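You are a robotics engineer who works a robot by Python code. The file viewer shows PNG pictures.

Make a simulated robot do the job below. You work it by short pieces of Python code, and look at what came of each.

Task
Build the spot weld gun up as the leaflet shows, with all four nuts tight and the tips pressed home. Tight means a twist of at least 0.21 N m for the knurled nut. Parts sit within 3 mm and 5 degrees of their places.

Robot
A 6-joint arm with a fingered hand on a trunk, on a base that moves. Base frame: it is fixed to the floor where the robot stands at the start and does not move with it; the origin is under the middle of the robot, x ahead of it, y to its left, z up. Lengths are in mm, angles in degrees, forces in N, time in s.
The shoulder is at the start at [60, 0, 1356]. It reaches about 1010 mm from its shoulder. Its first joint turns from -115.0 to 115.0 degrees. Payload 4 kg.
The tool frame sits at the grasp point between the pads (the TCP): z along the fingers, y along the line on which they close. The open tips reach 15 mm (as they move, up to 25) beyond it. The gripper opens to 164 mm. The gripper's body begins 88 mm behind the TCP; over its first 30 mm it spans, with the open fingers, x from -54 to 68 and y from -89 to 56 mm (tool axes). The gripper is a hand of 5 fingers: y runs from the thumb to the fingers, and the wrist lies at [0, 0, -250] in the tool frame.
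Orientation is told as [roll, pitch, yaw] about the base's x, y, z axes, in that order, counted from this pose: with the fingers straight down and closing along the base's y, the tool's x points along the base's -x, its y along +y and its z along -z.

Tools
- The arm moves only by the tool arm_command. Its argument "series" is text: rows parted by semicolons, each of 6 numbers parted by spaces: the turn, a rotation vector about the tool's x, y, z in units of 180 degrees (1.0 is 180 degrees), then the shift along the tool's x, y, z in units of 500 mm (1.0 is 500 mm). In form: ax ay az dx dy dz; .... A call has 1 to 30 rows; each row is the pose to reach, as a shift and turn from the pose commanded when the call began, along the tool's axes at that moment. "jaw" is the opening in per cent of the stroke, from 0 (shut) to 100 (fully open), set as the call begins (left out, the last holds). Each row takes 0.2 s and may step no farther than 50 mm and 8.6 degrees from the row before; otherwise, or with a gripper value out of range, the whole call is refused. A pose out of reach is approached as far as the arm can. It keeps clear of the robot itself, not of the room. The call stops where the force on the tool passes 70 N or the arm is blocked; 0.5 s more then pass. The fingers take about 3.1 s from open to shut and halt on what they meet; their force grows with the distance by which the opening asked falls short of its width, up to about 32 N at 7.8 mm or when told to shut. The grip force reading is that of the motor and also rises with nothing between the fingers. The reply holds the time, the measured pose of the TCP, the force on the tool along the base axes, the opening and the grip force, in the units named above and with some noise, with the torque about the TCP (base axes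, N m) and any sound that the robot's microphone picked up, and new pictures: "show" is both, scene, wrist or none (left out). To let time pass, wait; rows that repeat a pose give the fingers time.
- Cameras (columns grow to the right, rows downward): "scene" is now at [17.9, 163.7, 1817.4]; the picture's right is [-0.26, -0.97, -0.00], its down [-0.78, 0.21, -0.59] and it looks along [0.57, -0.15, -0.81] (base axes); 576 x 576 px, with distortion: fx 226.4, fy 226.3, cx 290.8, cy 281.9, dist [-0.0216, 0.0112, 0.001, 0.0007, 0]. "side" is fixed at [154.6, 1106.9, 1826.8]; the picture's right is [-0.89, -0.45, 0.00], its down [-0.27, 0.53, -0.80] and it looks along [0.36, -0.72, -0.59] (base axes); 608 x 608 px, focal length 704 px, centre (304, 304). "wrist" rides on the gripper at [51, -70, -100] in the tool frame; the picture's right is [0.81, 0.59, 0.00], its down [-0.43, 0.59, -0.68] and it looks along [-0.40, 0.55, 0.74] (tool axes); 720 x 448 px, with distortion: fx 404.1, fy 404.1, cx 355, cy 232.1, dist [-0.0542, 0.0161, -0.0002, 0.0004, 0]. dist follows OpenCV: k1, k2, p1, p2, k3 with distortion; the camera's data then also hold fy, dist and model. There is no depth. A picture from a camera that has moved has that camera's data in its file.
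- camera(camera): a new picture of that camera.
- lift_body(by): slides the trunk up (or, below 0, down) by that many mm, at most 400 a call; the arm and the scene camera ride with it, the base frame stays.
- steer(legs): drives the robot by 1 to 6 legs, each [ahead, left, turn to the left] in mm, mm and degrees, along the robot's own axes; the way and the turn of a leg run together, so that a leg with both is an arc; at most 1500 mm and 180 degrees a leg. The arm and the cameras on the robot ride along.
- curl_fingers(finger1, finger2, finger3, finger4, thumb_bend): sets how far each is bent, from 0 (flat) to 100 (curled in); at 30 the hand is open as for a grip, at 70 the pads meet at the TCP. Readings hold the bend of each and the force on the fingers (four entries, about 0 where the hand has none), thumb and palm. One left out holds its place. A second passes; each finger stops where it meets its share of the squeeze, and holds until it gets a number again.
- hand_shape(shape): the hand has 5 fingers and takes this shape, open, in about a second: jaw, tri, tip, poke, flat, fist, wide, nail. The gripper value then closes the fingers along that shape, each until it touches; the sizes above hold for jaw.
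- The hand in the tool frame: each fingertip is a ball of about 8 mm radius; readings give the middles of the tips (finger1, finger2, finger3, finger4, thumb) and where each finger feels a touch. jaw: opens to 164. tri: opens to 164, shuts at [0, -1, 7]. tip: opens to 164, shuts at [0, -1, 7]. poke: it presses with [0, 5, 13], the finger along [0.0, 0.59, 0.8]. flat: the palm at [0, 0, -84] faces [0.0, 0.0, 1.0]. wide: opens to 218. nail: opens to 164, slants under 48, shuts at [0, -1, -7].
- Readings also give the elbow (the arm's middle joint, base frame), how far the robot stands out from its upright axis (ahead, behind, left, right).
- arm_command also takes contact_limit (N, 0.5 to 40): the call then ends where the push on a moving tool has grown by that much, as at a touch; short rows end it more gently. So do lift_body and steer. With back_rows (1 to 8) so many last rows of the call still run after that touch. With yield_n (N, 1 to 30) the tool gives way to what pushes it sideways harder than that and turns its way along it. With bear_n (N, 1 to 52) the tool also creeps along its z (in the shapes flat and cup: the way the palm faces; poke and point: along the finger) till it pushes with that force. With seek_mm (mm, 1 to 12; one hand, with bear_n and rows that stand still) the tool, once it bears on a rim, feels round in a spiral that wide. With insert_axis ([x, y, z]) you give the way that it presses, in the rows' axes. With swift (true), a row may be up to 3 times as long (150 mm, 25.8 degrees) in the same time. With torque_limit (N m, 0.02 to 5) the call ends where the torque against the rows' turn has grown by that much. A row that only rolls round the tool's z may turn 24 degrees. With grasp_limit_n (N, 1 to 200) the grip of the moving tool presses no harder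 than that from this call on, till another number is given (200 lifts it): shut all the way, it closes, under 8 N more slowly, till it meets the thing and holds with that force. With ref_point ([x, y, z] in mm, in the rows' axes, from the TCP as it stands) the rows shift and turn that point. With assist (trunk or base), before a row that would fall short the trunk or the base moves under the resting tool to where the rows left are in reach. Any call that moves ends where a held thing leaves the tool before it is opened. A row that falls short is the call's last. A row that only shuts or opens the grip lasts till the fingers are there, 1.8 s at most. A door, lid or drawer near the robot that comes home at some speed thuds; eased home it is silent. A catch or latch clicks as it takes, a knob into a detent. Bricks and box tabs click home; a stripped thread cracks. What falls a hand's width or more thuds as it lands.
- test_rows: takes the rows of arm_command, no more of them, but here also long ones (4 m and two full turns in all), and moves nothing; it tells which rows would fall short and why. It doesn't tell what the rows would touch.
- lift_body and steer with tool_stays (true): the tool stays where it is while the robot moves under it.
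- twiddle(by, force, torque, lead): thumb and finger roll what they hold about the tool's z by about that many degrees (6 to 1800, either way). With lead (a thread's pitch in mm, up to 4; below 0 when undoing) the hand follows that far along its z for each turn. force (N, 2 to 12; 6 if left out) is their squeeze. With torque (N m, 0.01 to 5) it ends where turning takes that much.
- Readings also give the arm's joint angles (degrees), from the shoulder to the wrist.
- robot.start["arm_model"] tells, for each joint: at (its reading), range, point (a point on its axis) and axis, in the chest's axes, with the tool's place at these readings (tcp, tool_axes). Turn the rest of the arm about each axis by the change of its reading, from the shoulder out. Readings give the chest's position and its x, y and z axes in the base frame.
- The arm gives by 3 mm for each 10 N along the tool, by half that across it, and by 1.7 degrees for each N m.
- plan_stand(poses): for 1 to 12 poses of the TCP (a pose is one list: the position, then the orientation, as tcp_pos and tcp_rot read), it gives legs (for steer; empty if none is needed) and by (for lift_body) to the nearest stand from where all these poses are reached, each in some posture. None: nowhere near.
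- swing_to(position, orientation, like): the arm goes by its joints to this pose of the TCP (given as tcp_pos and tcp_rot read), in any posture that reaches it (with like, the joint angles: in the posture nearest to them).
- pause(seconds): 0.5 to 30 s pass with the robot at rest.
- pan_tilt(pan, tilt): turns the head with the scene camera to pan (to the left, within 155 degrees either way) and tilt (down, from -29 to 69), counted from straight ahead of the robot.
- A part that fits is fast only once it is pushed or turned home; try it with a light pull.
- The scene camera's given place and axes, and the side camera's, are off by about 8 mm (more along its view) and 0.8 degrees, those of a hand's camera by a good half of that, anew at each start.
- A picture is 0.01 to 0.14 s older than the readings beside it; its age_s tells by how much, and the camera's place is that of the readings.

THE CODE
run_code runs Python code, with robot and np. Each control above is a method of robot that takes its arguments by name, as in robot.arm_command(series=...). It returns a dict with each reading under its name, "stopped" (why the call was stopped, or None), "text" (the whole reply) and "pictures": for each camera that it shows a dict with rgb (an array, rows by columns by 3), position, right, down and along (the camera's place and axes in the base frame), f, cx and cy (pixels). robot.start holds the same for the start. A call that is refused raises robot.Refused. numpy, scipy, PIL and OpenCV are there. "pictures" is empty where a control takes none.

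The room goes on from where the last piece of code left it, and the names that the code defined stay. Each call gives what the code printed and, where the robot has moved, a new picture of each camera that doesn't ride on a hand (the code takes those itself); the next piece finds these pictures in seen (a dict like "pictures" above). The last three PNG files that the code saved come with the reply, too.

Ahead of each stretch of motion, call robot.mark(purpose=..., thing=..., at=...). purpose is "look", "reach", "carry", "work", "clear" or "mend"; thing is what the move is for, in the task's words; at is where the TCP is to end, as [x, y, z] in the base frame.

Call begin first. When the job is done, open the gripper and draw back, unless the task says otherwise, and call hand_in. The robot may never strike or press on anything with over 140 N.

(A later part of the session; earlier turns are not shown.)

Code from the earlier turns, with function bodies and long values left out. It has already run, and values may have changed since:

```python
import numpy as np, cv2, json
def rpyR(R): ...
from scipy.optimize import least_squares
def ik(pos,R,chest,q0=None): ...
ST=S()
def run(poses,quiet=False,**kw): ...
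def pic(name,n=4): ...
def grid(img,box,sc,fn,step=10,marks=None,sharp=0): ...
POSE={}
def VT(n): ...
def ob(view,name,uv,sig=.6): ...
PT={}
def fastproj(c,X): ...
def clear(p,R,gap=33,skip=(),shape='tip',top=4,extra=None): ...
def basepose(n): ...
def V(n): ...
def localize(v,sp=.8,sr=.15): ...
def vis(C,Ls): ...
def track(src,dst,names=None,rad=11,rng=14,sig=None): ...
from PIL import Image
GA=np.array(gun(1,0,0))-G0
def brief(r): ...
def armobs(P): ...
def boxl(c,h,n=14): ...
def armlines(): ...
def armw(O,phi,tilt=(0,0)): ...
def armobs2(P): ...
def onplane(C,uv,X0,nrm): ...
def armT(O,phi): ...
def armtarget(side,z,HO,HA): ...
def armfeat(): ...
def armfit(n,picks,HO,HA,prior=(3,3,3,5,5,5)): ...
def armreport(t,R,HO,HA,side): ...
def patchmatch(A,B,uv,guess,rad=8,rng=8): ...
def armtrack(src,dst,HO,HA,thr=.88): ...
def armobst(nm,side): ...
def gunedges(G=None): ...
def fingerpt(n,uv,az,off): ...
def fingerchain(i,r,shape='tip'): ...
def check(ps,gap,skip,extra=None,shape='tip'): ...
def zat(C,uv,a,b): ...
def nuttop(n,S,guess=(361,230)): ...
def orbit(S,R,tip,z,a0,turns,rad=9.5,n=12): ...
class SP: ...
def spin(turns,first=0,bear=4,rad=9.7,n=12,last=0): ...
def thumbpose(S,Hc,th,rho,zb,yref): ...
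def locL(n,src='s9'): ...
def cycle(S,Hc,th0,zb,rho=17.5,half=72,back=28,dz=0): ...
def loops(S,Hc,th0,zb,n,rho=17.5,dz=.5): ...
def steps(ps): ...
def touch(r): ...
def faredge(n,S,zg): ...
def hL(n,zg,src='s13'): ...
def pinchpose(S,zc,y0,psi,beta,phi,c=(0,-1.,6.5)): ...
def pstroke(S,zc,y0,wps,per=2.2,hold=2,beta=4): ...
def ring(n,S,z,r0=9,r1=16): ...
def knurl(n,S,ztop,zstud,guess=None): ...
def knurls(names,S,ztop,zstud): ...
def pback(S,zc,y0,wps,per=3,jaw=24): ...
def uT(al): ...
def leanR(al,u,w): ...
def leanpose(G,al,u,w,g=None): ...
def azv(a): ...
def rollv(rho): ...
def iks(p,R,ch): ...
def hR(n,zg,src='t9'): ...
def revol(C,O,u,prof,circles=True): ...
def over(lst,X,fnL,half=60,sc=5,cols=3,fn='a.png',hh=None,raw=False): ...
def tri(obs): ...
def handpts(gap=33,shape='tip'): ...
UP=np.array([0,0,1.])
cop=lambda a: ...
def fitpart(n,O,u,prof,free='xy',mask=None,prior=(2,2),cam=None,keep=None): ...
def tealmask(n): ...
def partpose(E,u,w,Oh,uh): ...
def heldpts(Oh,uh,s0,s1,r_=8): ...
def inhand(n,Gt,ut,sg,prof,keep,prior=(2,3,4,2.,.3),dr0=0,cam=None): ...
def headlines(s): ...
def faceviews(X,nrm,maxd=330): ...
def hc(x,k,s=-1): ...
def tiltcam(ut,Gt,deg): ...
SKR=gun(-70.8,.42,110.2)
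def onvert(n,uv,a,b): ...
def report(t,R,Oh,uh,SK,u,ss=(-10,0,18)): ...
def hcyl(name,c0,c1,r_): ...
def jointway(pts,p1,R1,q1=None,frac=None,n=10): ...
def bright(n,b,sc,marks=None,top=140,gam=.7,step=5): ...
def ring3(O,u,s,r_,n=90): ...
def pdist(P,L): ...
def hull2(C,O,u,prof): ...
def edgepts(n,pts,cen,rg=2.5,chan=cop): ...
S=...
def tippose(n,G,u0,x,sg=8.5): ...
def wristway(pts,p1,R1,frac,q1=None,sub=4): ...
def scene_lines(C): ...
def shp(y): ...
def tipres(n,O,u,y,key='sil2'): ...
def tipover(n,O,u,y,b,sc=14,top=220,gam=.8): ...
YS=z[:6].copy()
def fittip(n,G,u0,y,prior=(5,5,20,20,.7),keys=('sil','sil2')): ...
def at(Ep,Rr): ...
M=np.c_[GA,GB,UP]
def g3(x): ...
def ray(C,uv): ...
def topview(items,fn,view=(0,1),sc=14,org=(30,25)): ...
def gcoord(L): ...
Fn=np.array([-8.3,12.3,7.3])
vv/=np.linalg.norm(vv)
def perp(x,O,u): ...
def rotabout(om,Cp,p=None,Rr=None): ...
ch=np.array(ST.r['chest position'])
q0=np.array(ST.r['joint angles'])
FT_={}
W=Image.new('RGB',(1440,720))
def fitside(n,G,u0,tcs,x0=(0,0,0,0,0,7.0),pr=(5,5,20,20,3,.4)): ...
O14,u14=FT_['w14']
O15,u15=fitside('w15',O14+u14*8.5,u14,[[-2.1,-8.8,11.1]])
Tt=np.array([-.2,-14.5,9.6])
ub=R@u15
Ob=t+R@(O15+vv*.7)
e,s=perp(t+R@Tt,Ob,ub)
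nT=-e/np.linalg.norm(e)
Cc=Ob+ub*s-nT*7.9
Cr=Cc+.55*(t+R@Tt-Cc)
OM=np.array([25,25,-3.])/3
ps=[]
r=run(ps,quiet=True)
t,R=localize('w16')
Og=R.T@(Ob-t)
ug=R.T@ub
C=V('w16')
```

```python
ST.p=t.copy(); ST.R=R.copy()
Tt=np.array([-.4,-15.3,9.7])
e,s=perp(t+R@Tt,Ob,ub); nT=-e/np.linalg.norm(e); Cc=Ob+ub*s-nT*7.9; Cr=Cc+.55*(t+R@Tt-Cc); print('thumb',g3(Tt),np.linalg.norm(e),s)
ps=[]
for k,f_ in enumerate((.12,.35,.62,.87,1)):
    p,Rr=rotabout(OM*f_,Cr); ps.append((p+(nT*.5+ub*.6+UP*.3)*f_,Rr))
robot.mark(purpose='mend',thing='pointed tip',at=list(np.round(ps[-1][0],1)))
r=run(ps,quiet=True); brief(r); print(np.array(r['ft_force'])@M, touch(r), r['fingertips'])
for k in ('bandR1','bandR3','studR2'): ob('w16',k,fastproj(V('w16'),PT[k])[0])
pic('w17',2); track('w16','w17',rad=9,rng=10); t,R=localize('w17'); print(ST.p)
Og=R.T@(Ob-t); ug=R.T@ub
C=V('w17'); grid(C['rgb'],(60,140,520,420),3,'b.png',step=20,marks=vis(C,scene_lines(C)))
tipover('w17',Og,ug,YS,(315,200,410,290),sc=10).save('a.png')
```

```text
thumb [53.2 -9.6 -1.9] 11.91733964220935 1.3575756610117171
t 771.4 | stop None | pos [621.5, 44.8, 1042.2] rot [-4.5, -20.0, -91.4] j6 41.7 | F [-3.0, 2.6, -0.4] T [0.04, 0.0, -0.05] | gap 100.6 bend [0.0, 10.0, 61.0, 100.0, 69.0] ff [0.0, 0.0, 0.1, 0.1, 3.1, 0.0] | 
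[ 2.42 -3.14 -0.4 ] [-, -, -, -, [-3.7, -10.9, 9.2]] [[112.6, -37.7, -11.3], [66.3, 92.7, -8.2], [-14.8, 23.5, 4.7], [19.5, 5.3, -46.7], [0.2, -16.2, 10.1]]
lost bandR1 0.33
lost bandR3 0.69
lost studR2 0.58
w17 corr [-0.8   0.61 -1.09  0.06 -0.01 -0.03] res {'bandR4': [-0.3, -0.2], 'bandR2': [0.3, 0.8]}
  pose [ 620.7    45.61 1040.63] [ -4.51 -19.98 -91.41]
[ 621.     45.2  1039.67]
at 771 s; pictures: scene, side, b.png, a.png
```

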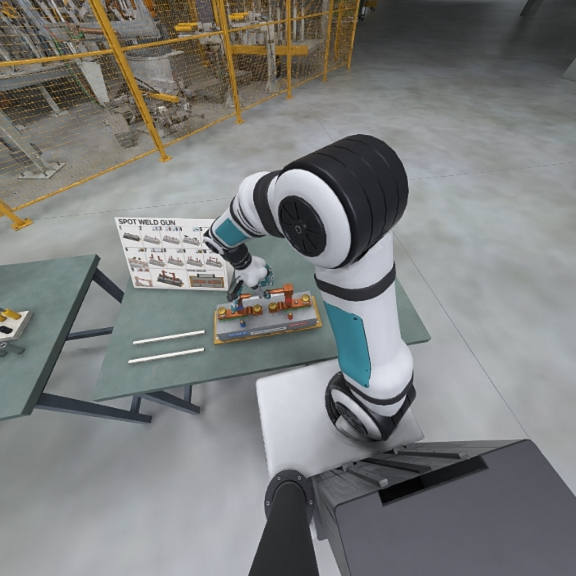

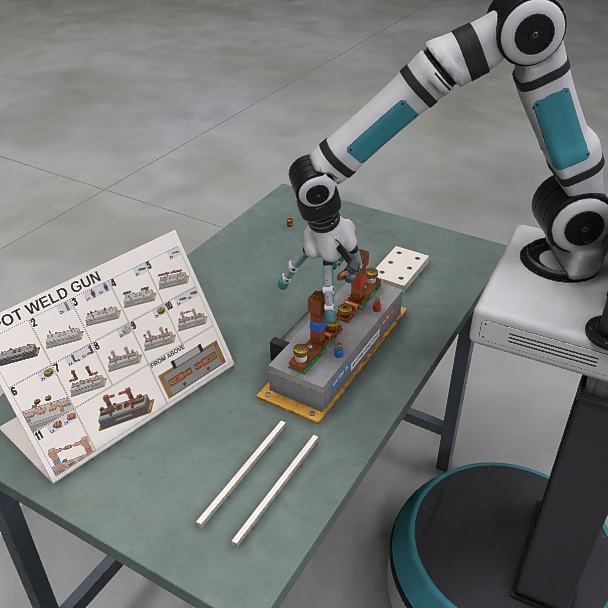

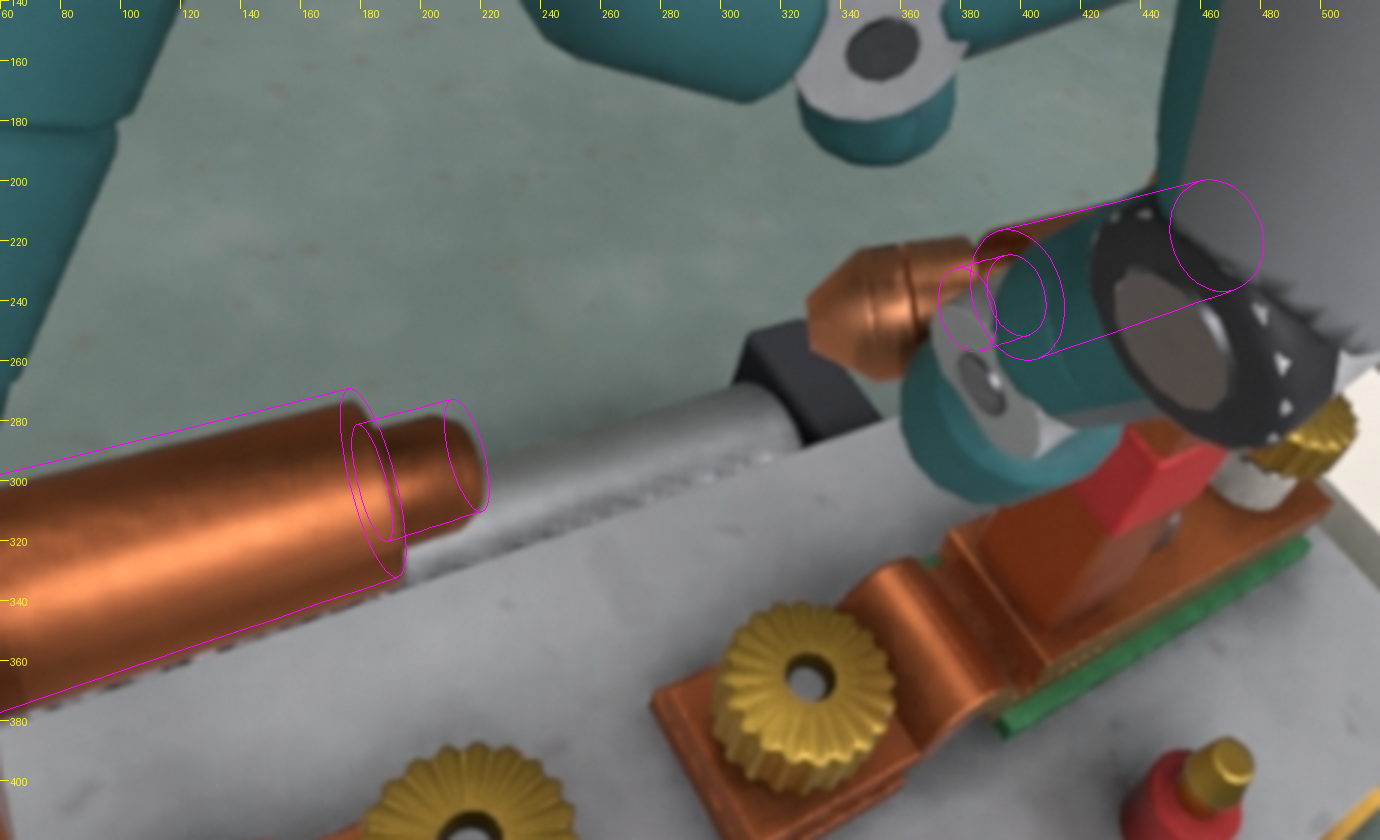

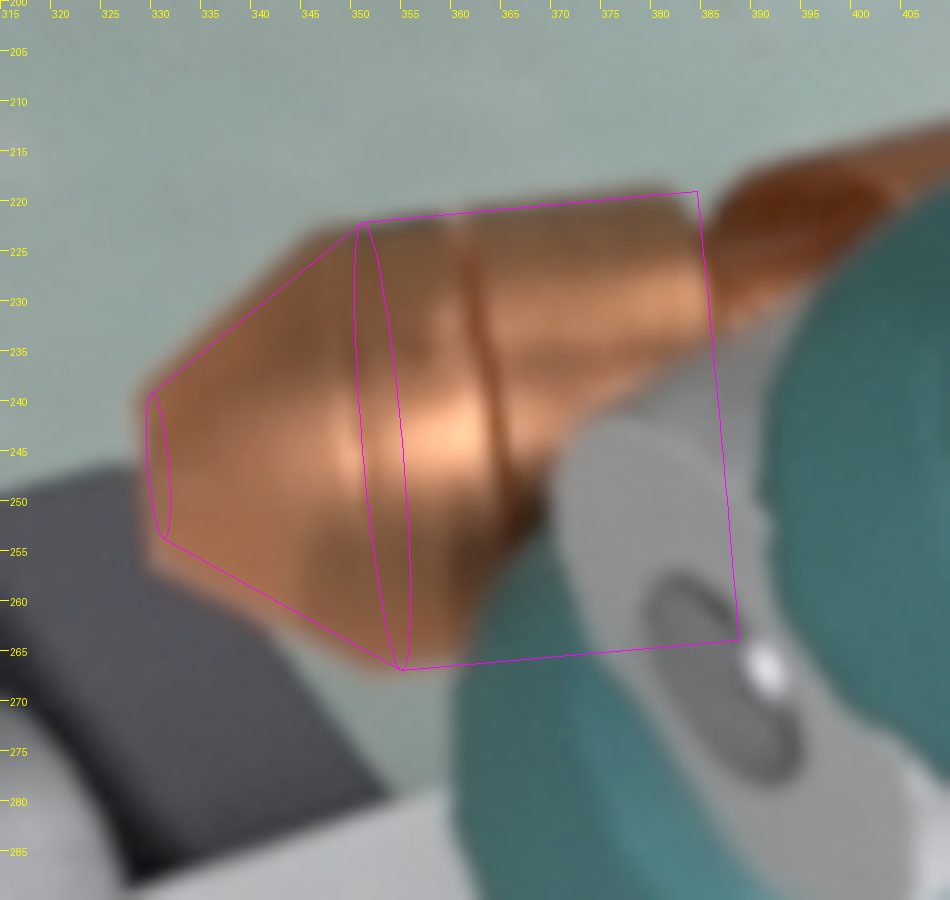

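```python
S['w17']=dict(sil=[(359,266.8),(353,267.3),(347,265),(341,262),(335,259),(330,255.5),(329,248),(328.3,240.5),(332,236),(337,231.3),(342,226.7),(347,222.6),(354,221.6),(362,220.6),(370,219.5),(376,218.7),(381,218.5),(384.3,221.5)],gr=[],top=[],gv=[(361.7,224),(362.5,231),(364,239),(365.2,246),(366,251)])
Og=R.T@(Ob-t); ug=R.T@ub
O17,u17=fitside('w17',Og+ug*8.5,ug,[[-3.7,-10.9,9.2]],pr=(5,5,20,10,.8,.6))
tipover('w17',O17,u17,YS,(315,200,410,290),sc=10).save('a.png')
Ob=t+R@O17; ub=R@u17; Tt=np.array([0,-16.2,10.])
e,s=perp(t+R@Tt,Ob,ub); nT=-e/np.linalg.norm(e); Cc=Ob+ub*s-nT*7.9; print('thumb',g3(Tt),np.linalg.norm(e),s,'n',nT@M)
Cr=t+R@Tt
for om in [(0,0,0),(4,4,-2),(6,4,-3),(8,8,-1),(8,6,-4)]:
    p,Rr=rotabout(om,Cr); T_=p+Rr@Tt; q,ok=ik(p,Rr,ch,q0); o=[]
    for Fx in ([-12.9,17.9,6.9],[-8.3,12.3,7.3],[-6,9.9,7.5]):
        F_=p+Rr@np.array(Fx); d=F_-T_; d/=np.linalg.norm(d); n=np.cross(d,ub); n/=np.linalg.norm(n); eF,sF=perp(F_,Ob,ub); o.append('h %.1f r %.1f s %.1f'%((Ob-T_)@n,np.linalg.norm(eF),sF))
    f2=p+Rr@np.array([10,14.5,7.2]); e2,s2=perp(f2,Ob,ub)
    print(om,o,'f2 r,s %.1f %.1f'%(np.linalg.norm(e2),s2),np.round(e2@M,1),q.round(),ok,clear(p,Rr,30,(),'two',3))
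```

```text
w17 [-0.05  0.84  2.05 -5.61 -0.97  7.09] base [46.7  0.3  0.6] axis [ 0.8   0.46 -0.38] tilt 36.4 [(np.float64(1.0), array([ 3.4, -5.5,  0.6]))]
thumb [ 54.1 -10.1  -0.7] 12.756948526871042 1.613446331322505 n [-0.47  0.88  0.06]
(0, 0, 0) ['h -1.8 r 23.6 s 7.0', 'h -1.9 r 16.6 s 8.3', 'h -2.0 r 13.4 s 9.1'] f2 r,s 10.1 25.3 [-2.4  8.4  5.1] [-30.  18.   0. 116. -17.  61.  42.] True [(-1.9, 'aLhead', 'f1'), (2.7, 'shankR', 'th'), (8.4, 'aLpost', 'f1')]
(4, 4, -2) ['h -0.5 r 23.5 s 7.0', 'h -0.7 r 16.3 s 8.3', 'h -0.8 r 13.1 s 9.1'] f2 r,s 9.8 25.2 [-3.2  8.5  3.6] [-26.  19.   0. 114. -11.  62.  36.] True [(-4.0, 'aLhead', 'f1'), (2.4, 'shankR', 'th'), (8.0, 'aLpost', 'f1')]
(6, 4, -3) ['h -0.1 r 23.4 s 6.9', 'h -0.2 r 16.3 s 8.2', 'h -0.3 r 13.1 s 9.0'] f2 r,s 9.6 25.2 [-3.7  8.5  2.5] [-26.  20.   0. 113.  -9.  64.  35.] True [(-6.1, 'aLhead', 'f1'), (2.4, 'shankR', 'th'), (6.9, 'aLpost', 'f1')]
(8, 8, -1) ['h 0.4 r 23.1 s 8.8', 'h 0.2 r 15.9 s 9.7', 'h 0.1 r 12.7 s 10.3'] f2 r,s 8.6 26.2 [-3.1  7.5  2.6] [-24.  20.   0. 113.  -6.  63.  29.] True [(-0.6, 'aLhead', 'f1'), (2.0, 'shankR', 'th'), (13.8, 'aLpost', 'f1')]
(8, 6, -4) ['h 0.5 r 23.5 s 6.9', 'h 0.4 r 16.3 s 8.2', 'h 0.3 r 13.1 s 9.0'] f2 r,s 9.5 25.2 [-4.   8.5  1.8] [-24.  21.   0. 112.  -7.  65.  32.] True [(-6.9, 'aLhead', 'f1'), (2.2, 'shankR', 'th'), (7.0, 'aLpost', 'f1')]
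at 771 s; pictures: a.png
```

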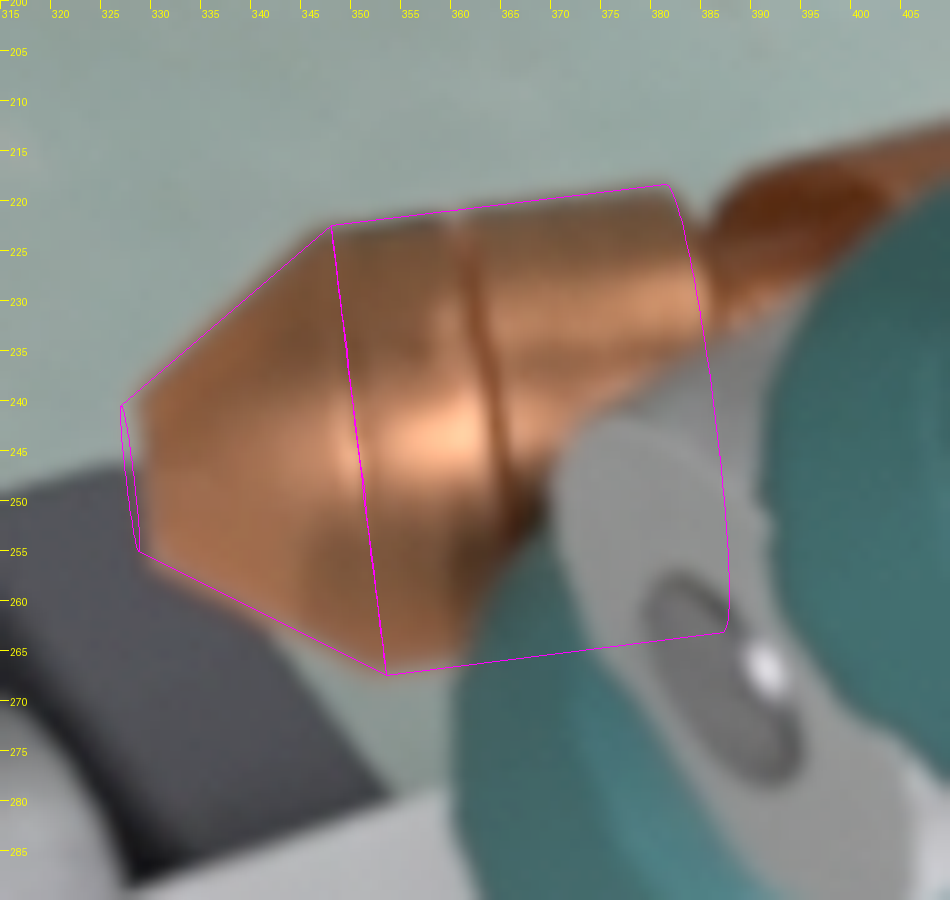

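```python
ST.p=t.copy(); ST.R=R.copy()
ps=[]
for f_ in (.25,.65,1):
    p,Rr=rotabout(np.array([5,5,1.])*f_,Cr); ps.append((p+ub*.3*f_,Rr))
robot.mark(purpose='mend',thing='pointed tip',at=list(np.round(ps[-1][0],1)))
r=run(ps,quiet=True); brief(r); print(np.array(r['ft_force'])@M, touch(r), r['fingertips'])
pic('w18',2); t,R=basepose('w18'); print(t,ST.p)
tipover('w18',R.T@(Ob-t),R.T@ub,YS,(315,200,410,290),sc=8).save('a.png')
if r['finger forces'][4]>1.2:
    r=robot.curl_fingers(finger3=68); ST.r=r; brief(r); print(np.array(r.get('mean force',r['ft_force']))@M, touch(r), r['fingertips'])
    pic('w19',3); bright('w19',(315,200,410,290),10,top=220,gam=.8).save('b.png')
```

```text
t 772.4 | stop None | pos [622.0, 46.1, 1040.3] rot [-9.4, -14.8, -89.2] j6 32.6 | F [-2.3, 0.6, 0.7] T [0.0, 0.07, 0.0] | gap 100.6 bend [0.0, 10.0, 61.0, 100.0, 70.0] ff [0.0, 0.0, 0.1, 0.0, 2.3, 0.0] | 
[ 0.47 -2.33  0.7 ] [-, -, -, -, [-2.8, -11.6, 9.2]] [[112.6, -37.7, -11.3], [66.3, 92.7, -8.2], [-14.8, 23.5, 4.7], [19.5, 5.3, -46.7], [0.2, -16.2, 10.1]]
[ 622.1    46.19 1039.49] [ 621.43   45.45 1039.32]
t 773.6 | stop None | pos [623.3, 46.0, 1039.9] rot [-9.3, -14.8, -89.2] j6 32.6 | F [-2.23, 0.22, 0.69] T [0.0, -0.04, -0.02] | gap 100.5 bend [0.0, 10.0, 68.0, 100.0, 70.0] ff [0.0, 0.0, 3.4, 0.1, 3.6, 0.0] | 
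[ 0.09 -2.24  0.69] [-, -, [-3.6, 5.8, 9.7], -, [-3.2, -11.8, 9.7]] [[112.6, -37.7, -11.3], [66.3, 92.7, -8.2], [-6.6, 9.4, 8.1], [19.5, 5.3, -46.7], [0.4, -17.2, 10.4]]
at 774 s; pictures: scene, side, a.png, b.png
```

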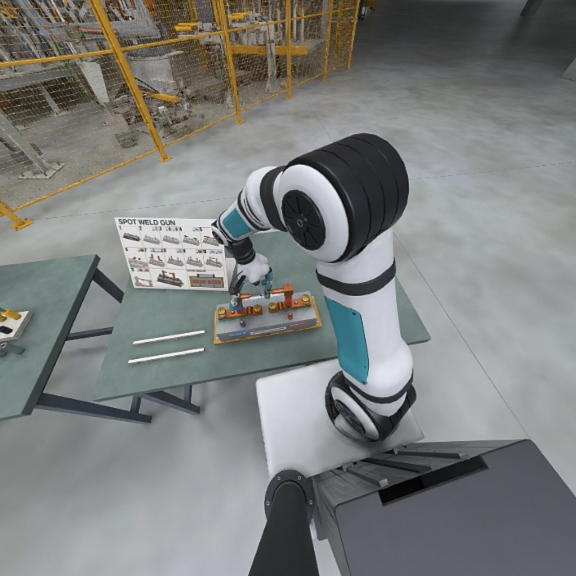

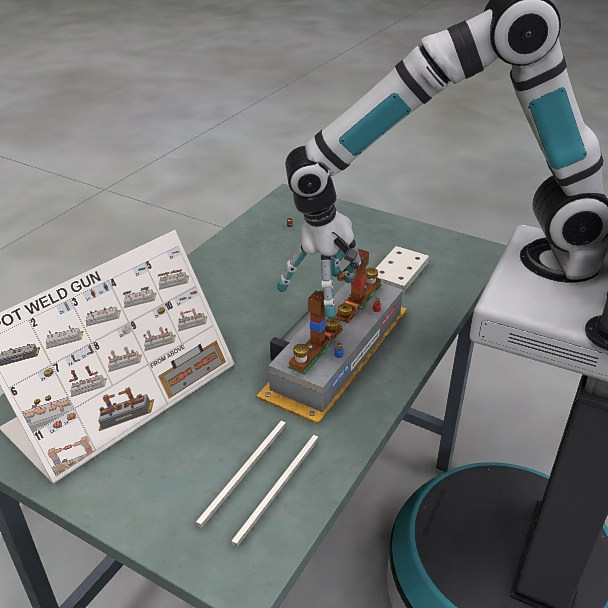

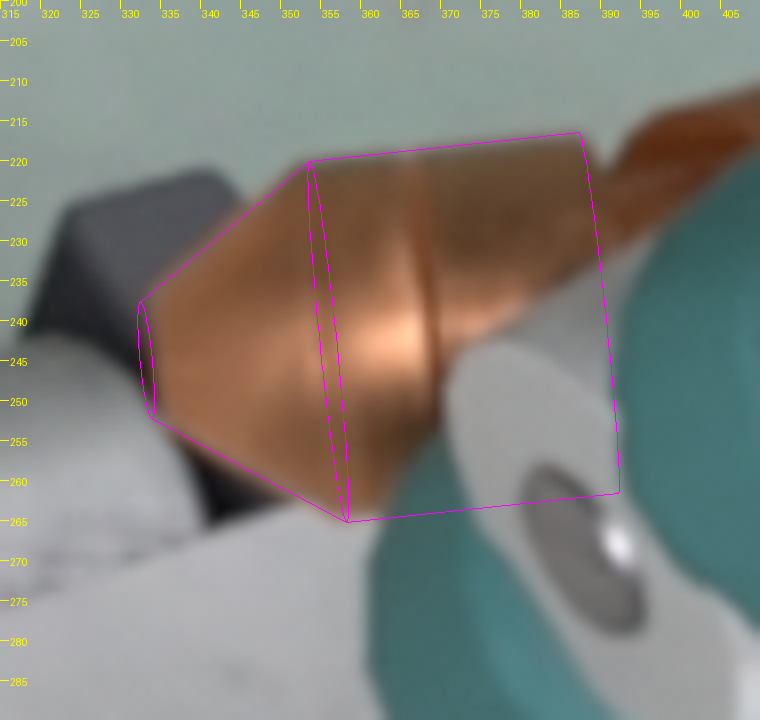

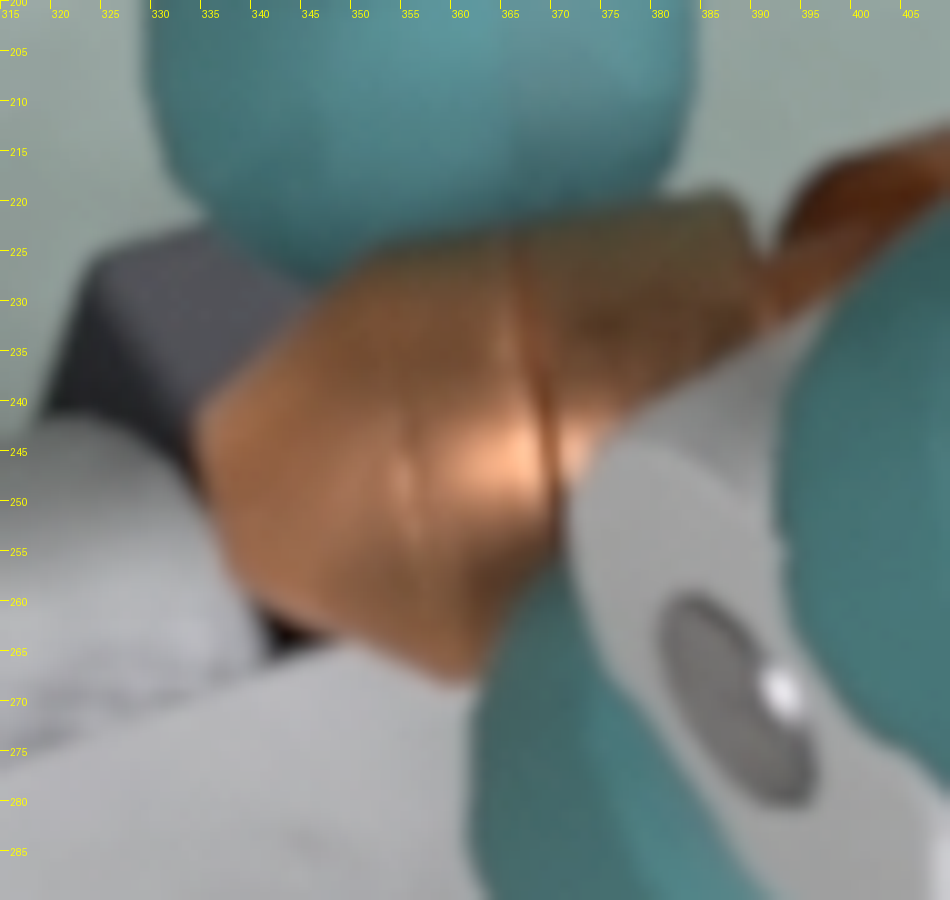

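```python
r=robot.curl_fingers(finger3=69.5,thumb_bend=70.5); ST.r=r; brief(r); print(np.array(r.get('mean force',r['ft_force']))@M,np.array(r['ft_force'])@M, touch(r), r['fingertips'])
pic('w20',3); bright('w20',(315,200,420,290),10,top=220,gam=.8).save('a.png')
Image.fromarray(V('w20')['rgb']).resize((1440,896),Image.BICUBIC).save('b.png')
```

```text
t 774.9 | stop None | pos [624.7, 47.6, 1041.3] rot [-9.3, -14.6, -89.2] j6 32.5 | F [-5.59, 3.78, 4.66] T [0.01, 0.01, -0.01] | gap 100.6 bend [0.0, 10.0, 70.0, 100.0, 70.0] ff [0.0, 0.1, 3.9, 0.1, 5.4, 0.1] | 
[ 3.45 -5.8   4.66] [4.54 2.34 5.3 ] [-, -, [-7.7, 1.6, 11.4], -, [-2.9, -13.4, 12.6]] [[112.6, -37.7, -11.3], [66.3, 92.7, -8.2], [-6.7, 4.7, 5.1], [19.5, 5.3, -46.7], [0.0, -15.7, 9.6]]
at 775 s; pictures: scene, side, a.png, b.png
```

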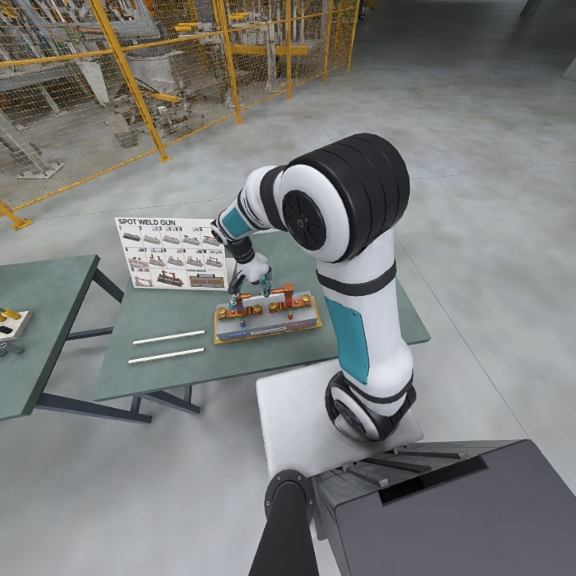

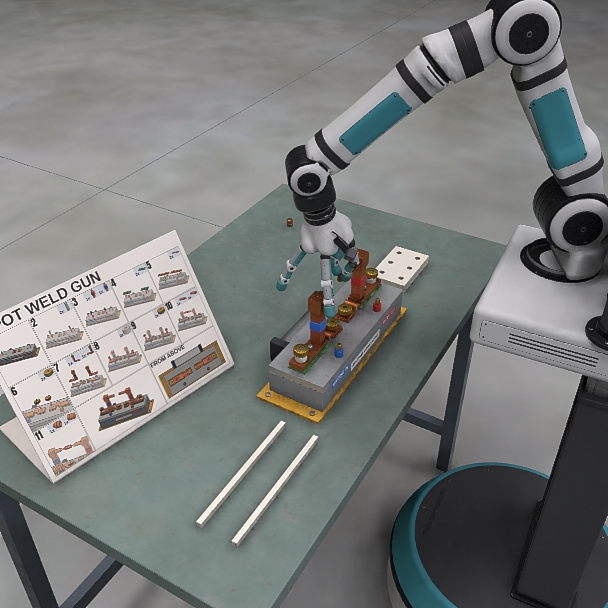

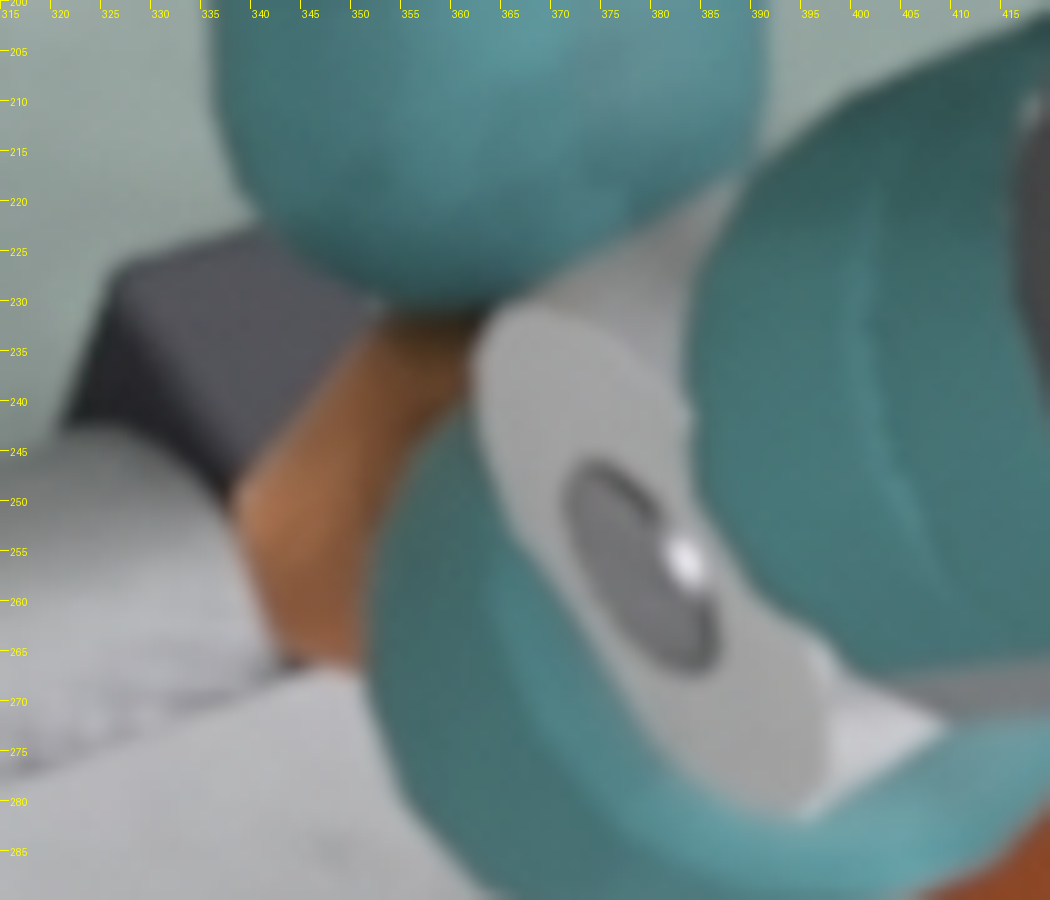

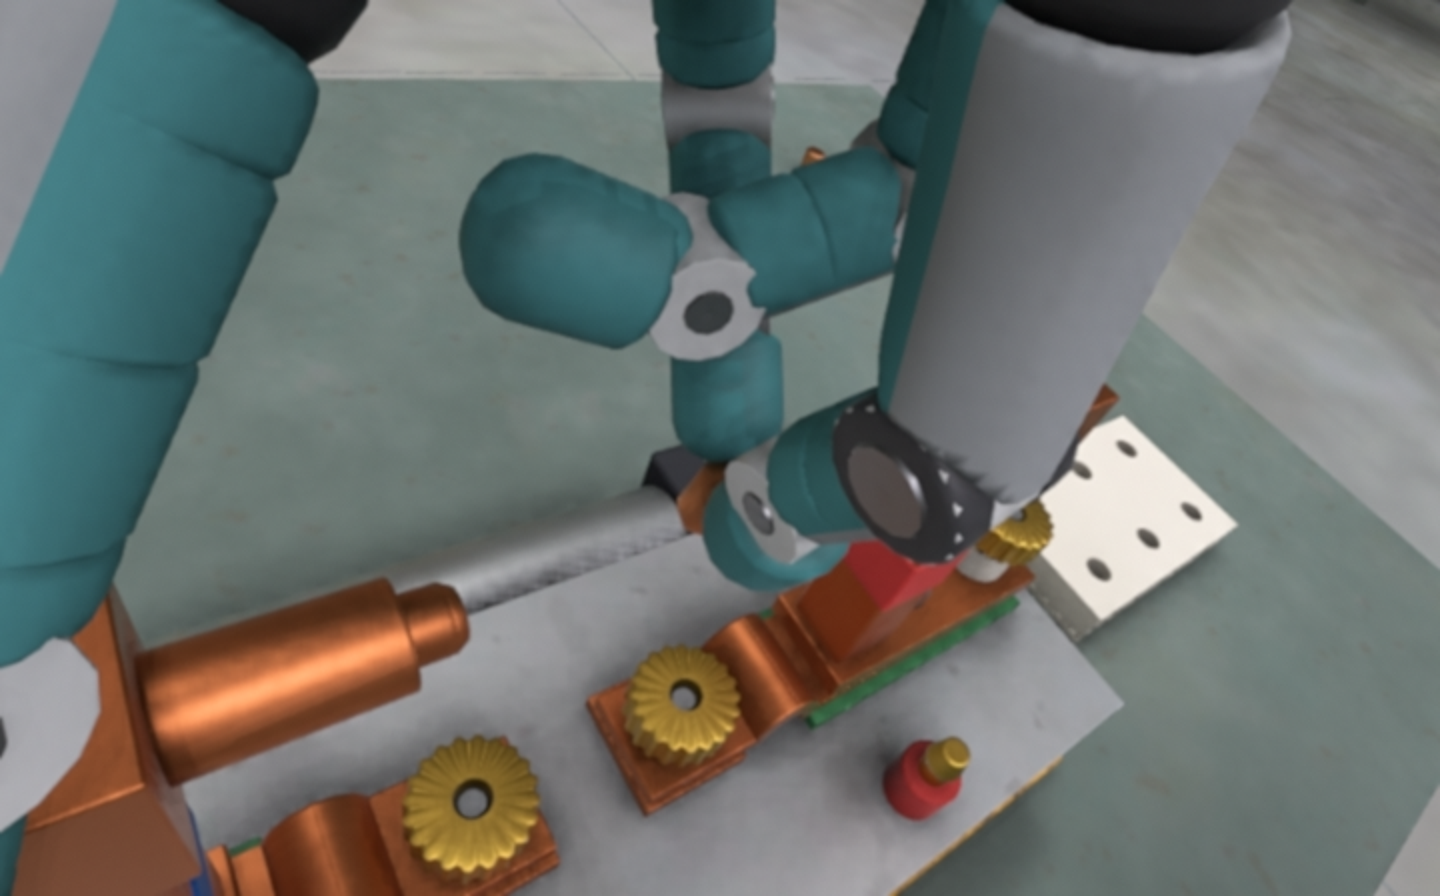

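```python
t,R=basepose('w20'); print(t,rpyR(R))
for n in ('w18','w19'): print(n,basepose(n)[0])
def both(n,b,sc):
    C=V(n); return grid(np.clip((C['rgb']/220.)**.8*255,0,255).astype(np.uint8),b,sc,None,step=20,marks=vis(C,scene_lines(C)+revol(C,Ob,ub,shp(YS))))
W=Image.new('RGB',(1400,1400))
for i,n in enumerate(('w19','w20')): W.paste(both(n,(170,200,450,340),5),(0,700*i))
W.save('a.png')
for nm,x in dict(f3c=[-7.7,1.6,11.4],f3=[-6.7,4.7,5.1],thc=[-2.9,-13.4,12.6],th=[0,-15.7,9.6]).items():
    e,s=perp(t+R@np.array(x),Ob,ub); print(nm,g3(x),'s %.1f'%s,np.round(e@M,1),np.linalg.norm(e).round(1),fastproj(VT('w20'),np.array(x,float)))
print(r['text'])
```

```text
[ 625.17   47.55 1041.49] [ -9.29 -14.61 -89.24]
w18 [ 622.1    46.19 1039.49]
w19 [ 623.23   46.49 1039.6 ]
f3c [49.5 11.5 -0.9] s 7.9 [-3.6  7.6  1.4] 8.5 [[371.4 229.3]]
f3 [52.2 15.4  4.4] s 9.9 [-2.5 10.5  7.5] 13.2 [[363.96 213.55]]
thc [53.3 -3.8 -0.9] s 4.0 [ 3.4 -6.  -0. ] 6.9 [[386.74 264.97]]
th [56.9 -5.8  1.6] s 4.9 [ 6.1 -8.4  2.8] 10.8 [[384.49 268.5 ]]
t: 774.9
tcp_pos: [624.7, 47.6, 1041.3]
tcp_rot: [-9.3, -14.6, -89.2]
ft_force: [2.6, 4.4, 5.3]
mean force: [-5.59, 3.78, 4.66]
torque: [0.01, 0.01, -0.01]
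finger_gap: 100.6
gripper_force: 5.0
shape: fingers
bend: [0.0, 10.0, 70.0, 100.0, 70.0]
finger forces: [0.0, 0.1, 3.9, 0.1, 5.4, 0.1]
fingertips: [[112.6, -37.7, -11.3], [66.3, 92.7, -8.2], [-6.7, 4.7, 5.1], [19.5, 5.3, -46.7], [0.0, -15.7, 9.6]]
touch: [-, -, [-7.7, 1.6, 11.4], -, [-2.9, -13.4, 12.6]]
joint angles: [-25.8, 18.9, 0.0, 113.6, -10.0, 62.6, 32.5]
elbow: [373.4, -35.3, 1526.7]
trunk travel left (down, up): [-733.0, 257.0]
robot x, y, heading: [174.9, -103.7, 0.4]
stands out: [555.0, 349.0, 309.0, 308.0]
chest position: [177.7, -101.4, 1205.6]
chest axes: [[1.0, 0.0088, -0.0013], [-0.0088, 1.0, -0.002], [0.0012, 0.002, 1.0]]
head pan, tilt: [-14.9, 53.9]
at 775 s; pictures: a.png
```

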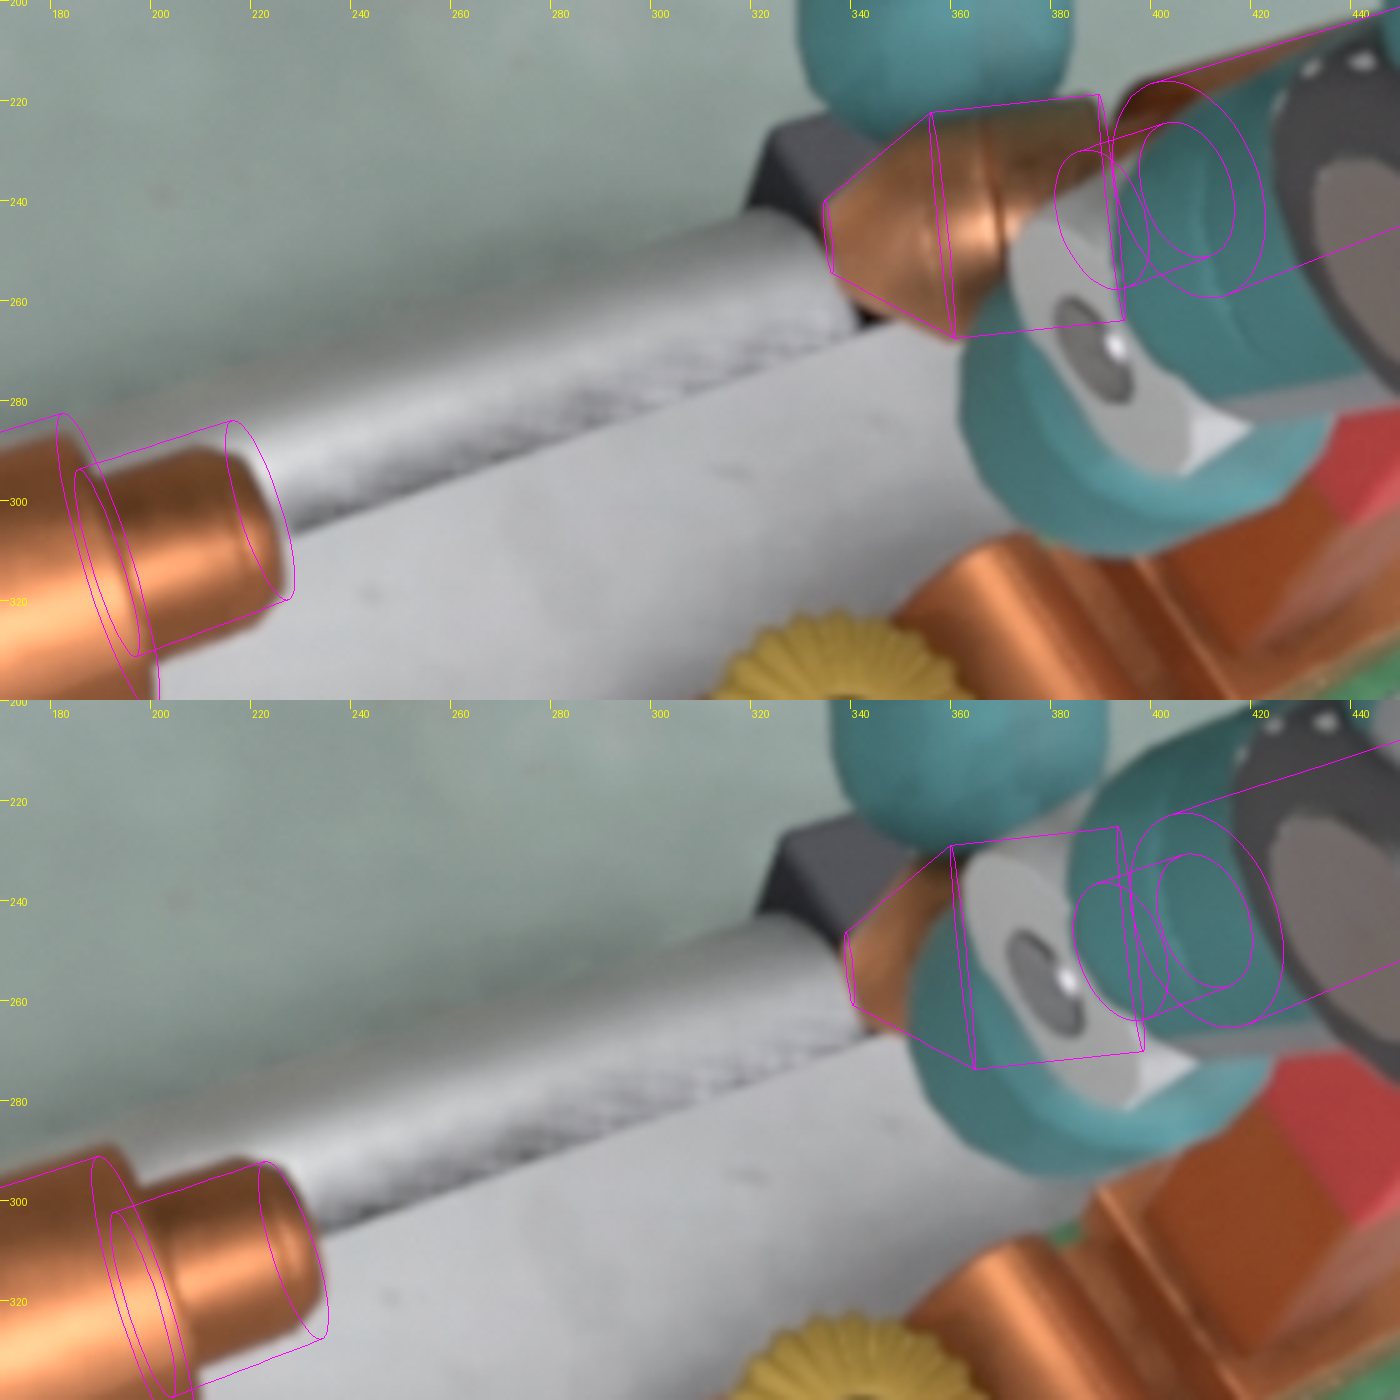

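```python
r=robot.curl_fingers(finger3=67,thumb_bend=67.5); ST.r=r; brief(r); print(np.array(r.get('mean force',r['ft_force']))@M,np.array(r['ft_force'])@M, touch(r), r['fingertips'])
pic('w21',3); t,R=basepose('w21'); print(t)
both('w21',(170,190,450,340),5).save('a.png')
bright('w21',(315,200,420,290),10,top=220,gam=.8).save('b.png')
```

```text
t 776.2 | stop None | pos [622.0, 46.3, 1039.4] rot [-9.3, -14.8, -89.2] j6 32.6 | F [-0.08, 0.97, 0.86] T [0.01, 0.02, -0.01] | gap 100.3 bend [0.0, 10.0, 67.0, 100.0, 67.0] ff [0.2, 0.0, 0.6, 0.0, 4.3, 0.0] | 
[ 0.96 -0.14  0.86] [ 0.52 -3.14  1.3 ] [-, -, [-6.8, 5.9, 8.9], -, [-3.2, -9.8, 8.3]] [[112.6, -37.7, -11.3], [66.3, 92.7, -8.2], [-8.8, 11.0, 7.3], [19.5, 5.3, -46.7], [-0.2, -15.0, 7.0]]
[ 621.72   46.65 1039.59]
at 776 s; pictures: scene, side, a.png, b.png
```

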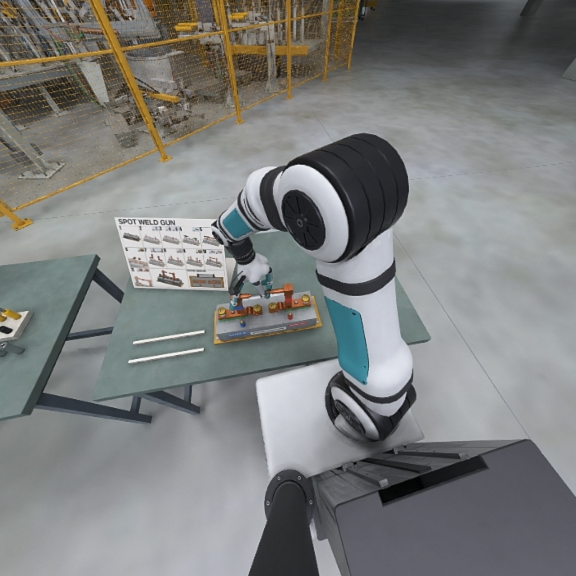

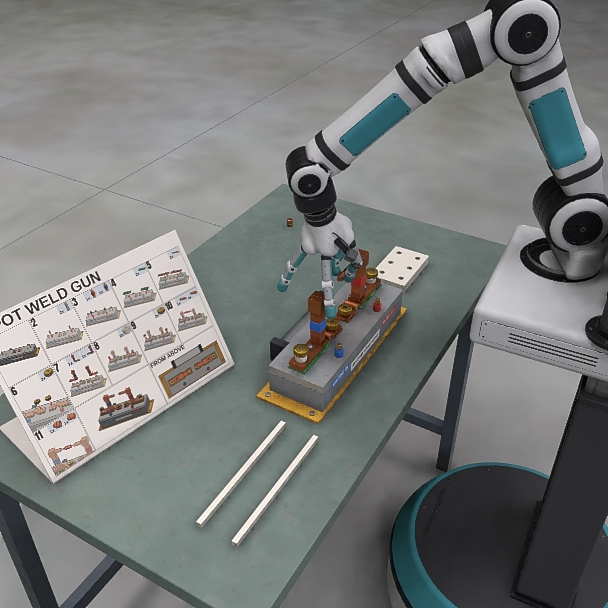

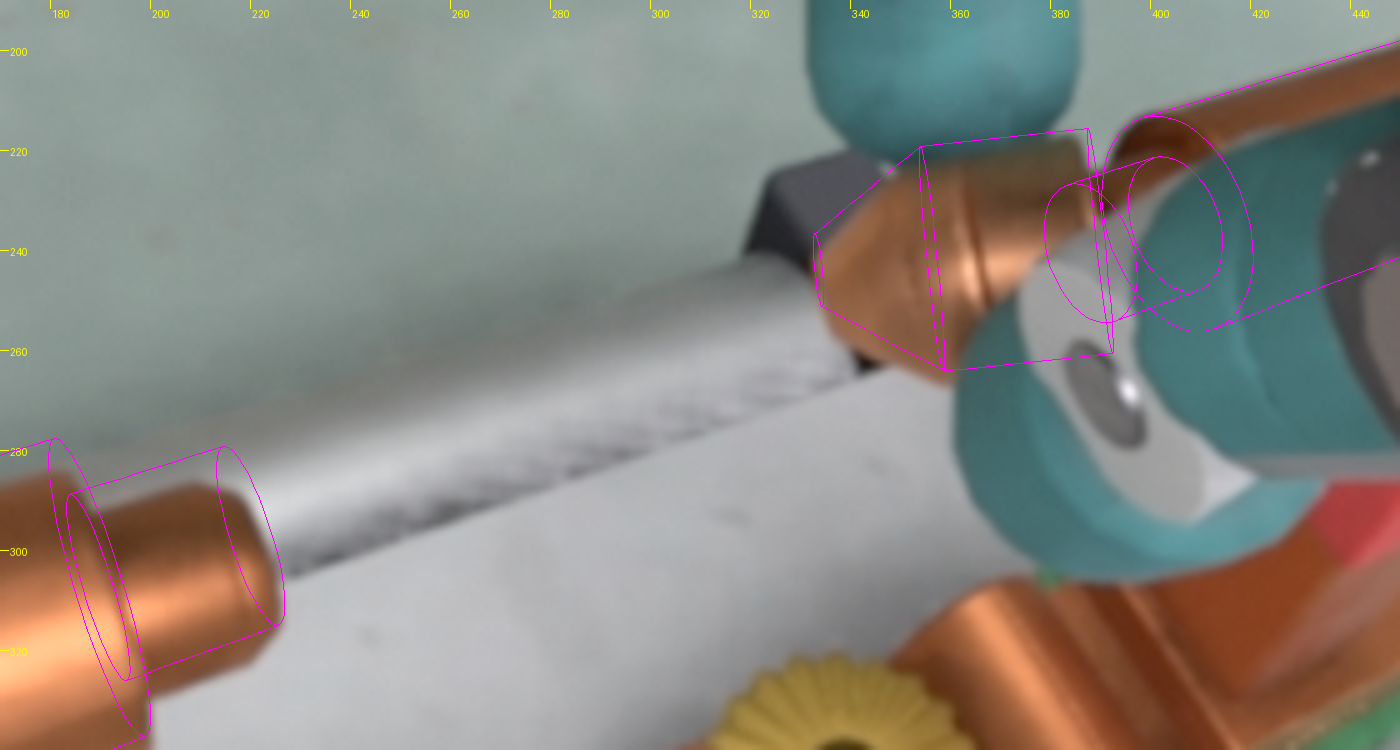

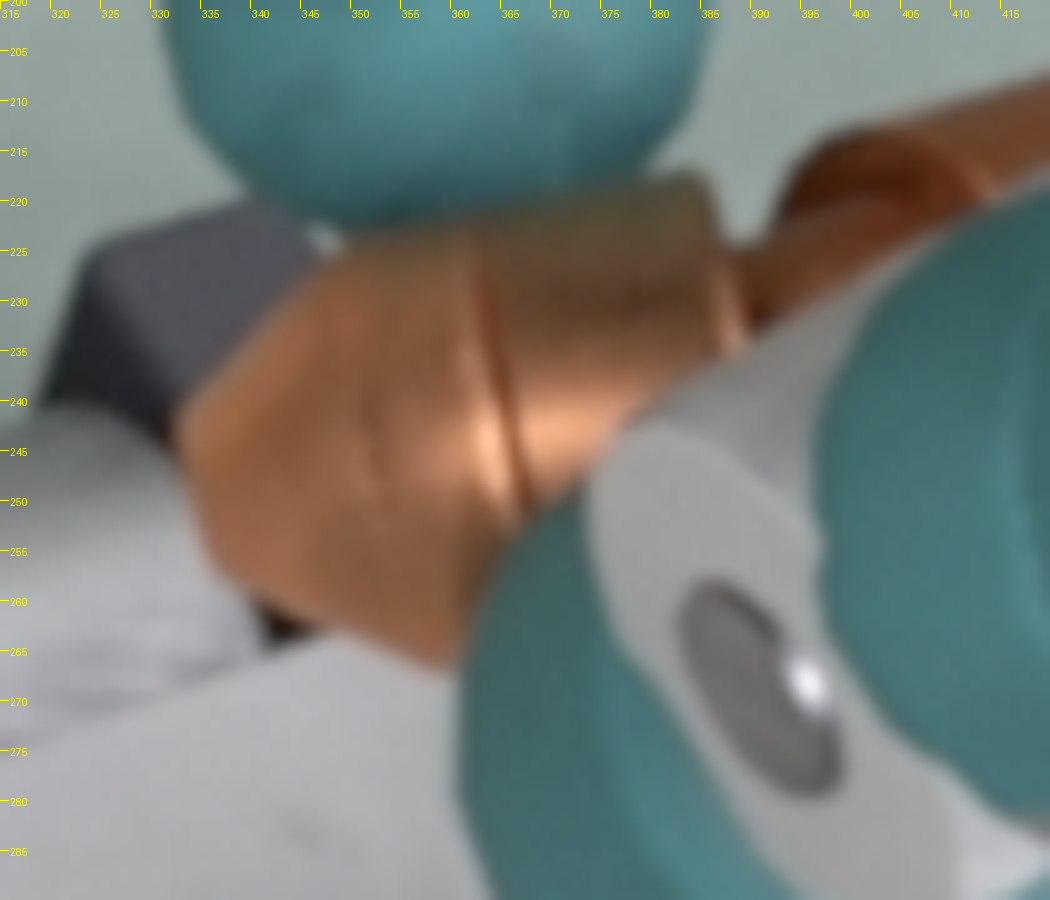

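```python
S['w21']=dict(sil=[(359,267),(353,265.5),(347,263),(341,260),(336,257),(334,249),(332.3,242.5),(336,237),(341,232),(346,226.8),(350,223.6),(356,222.3),(363,221),(370,219.5),(377,218),(383,217.2),(386,219.5)],gr=[],top=[],gv=[(363,226),(364.3,233),(365.7,241),(367,248),(368,251)])
# pose from the right shank's outline and the band
for n in ('w21',):
    C=V(n); print({k:fastproj(C,PT[k])[0].round(1).tolist() for k in PT if 0<fastproj(C,PT[k])[0][0]<720 and 200<fastproj(C,PT[k])[0][1]<448 and np.linalg.norm(PT[k]-SKR)<200})
Og=R.T@(Ob-t); ug=R.T@ub
O21,u21=fitside('w21',Og+ug*8.5,ug,[[-3.2,-9.8,8.3],[-6.8,5.9,8.9]],pr=(5,5,20,10,1.,.6))
tipover('w21',O21,u21,YS,(315,200,410,290),sc=10).save('a.png')
Tt=np.array([-.2,-15,7.]); Ff=np.array([-8.3,11,7.3])
for x in (Tt,Ff): e,s=perp(x,O21,u21); print(g3(x),'s %.1f'%s,np.round(R@e@M,1),np.linalg.norm(e).round(1))
d=(Ff-Tt)/np.linalg.norm(Ff-Tt); n=np.cross(d,u21); n/=np.linalg.norm(n); print('pinch',R@d@M,'h',(O21-Tt)@n,R@n@M)
```

```text
{'studiL': [230.0, 399.1], 'padLBL': [181.3, 394.3], 'padLBR': [245.2, 366.0], 'padLFR': [274.4, 429.8], 'holeR': [438.4, 308.5], 'studR': [504.9, 253.8], 'studiR': [337.8, 347.2], 'holeRed': [452.1, 393.7], 'topBR': [451.9, 225.5], 'padRBL': [289.6, 346.3], 'padRBR': [338.0, 324.6], 'topFR': [560.0, 350.7], 'padRFL': [320.1, 404.3], 'padRFR': [369.5, 376.6], 'studiLbase': [227.9, 412.2], 'studiRbase': [329.7, 361.6], 'studRbase': [472.3, 290.9], 'dowRtop': [456.0, 287.0], 'gpRa': [371.0, 303.7], 'fitRedtop': [476.1, 374.3], 'nutRtop': [338.8, 345.4], 'nutLtop': [230.3, 397.5], 'studR2': [505.0, 253.7], 'hR010': [440.9, 210.0], 'hR001': [517.1, 209.3], 'hR000': [479.8, 255.7], 'hR100': [519.4, 237.8], 'bandR1': [427.6, 246.9], 'bandR2': [454.6, 281.5], 'bandR3': [484.3, 267.8], 'bandR4':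 [437.7, 302.5], 'studiL2': [230.0, 399.1], 'studiR2': [337.9, 347.1], 'bandL2': [74.4, 379.6], 'bandL4': [86.7, 401.8], 'hL001': [54.9, 383.9]}
w21 [ 0.92  0.53  5.3  -6.16  0.67  7.31] base [46.4  1.2 -0.8] axis [ 0.87  0.34 -0.35] tilt 29.2 [(np.float64(3.9), array([ 3.3, -5.5,  3. ])), (np.float64(7.3), array([-2.7,  9.1,  2. ]))]
[56.2 -8.1  2.1] s 4.4 [  6.  -10.8   4.5] 13.1
[49.1 18.1 -0.2] s 7.9 [-4.2 14.2  3.4] 15.2
pinch [-0.26  0.96 -0.08] h -4.244231404918441 [0.31 0.17 0.94]
at 776 s; pictures: a.png
```

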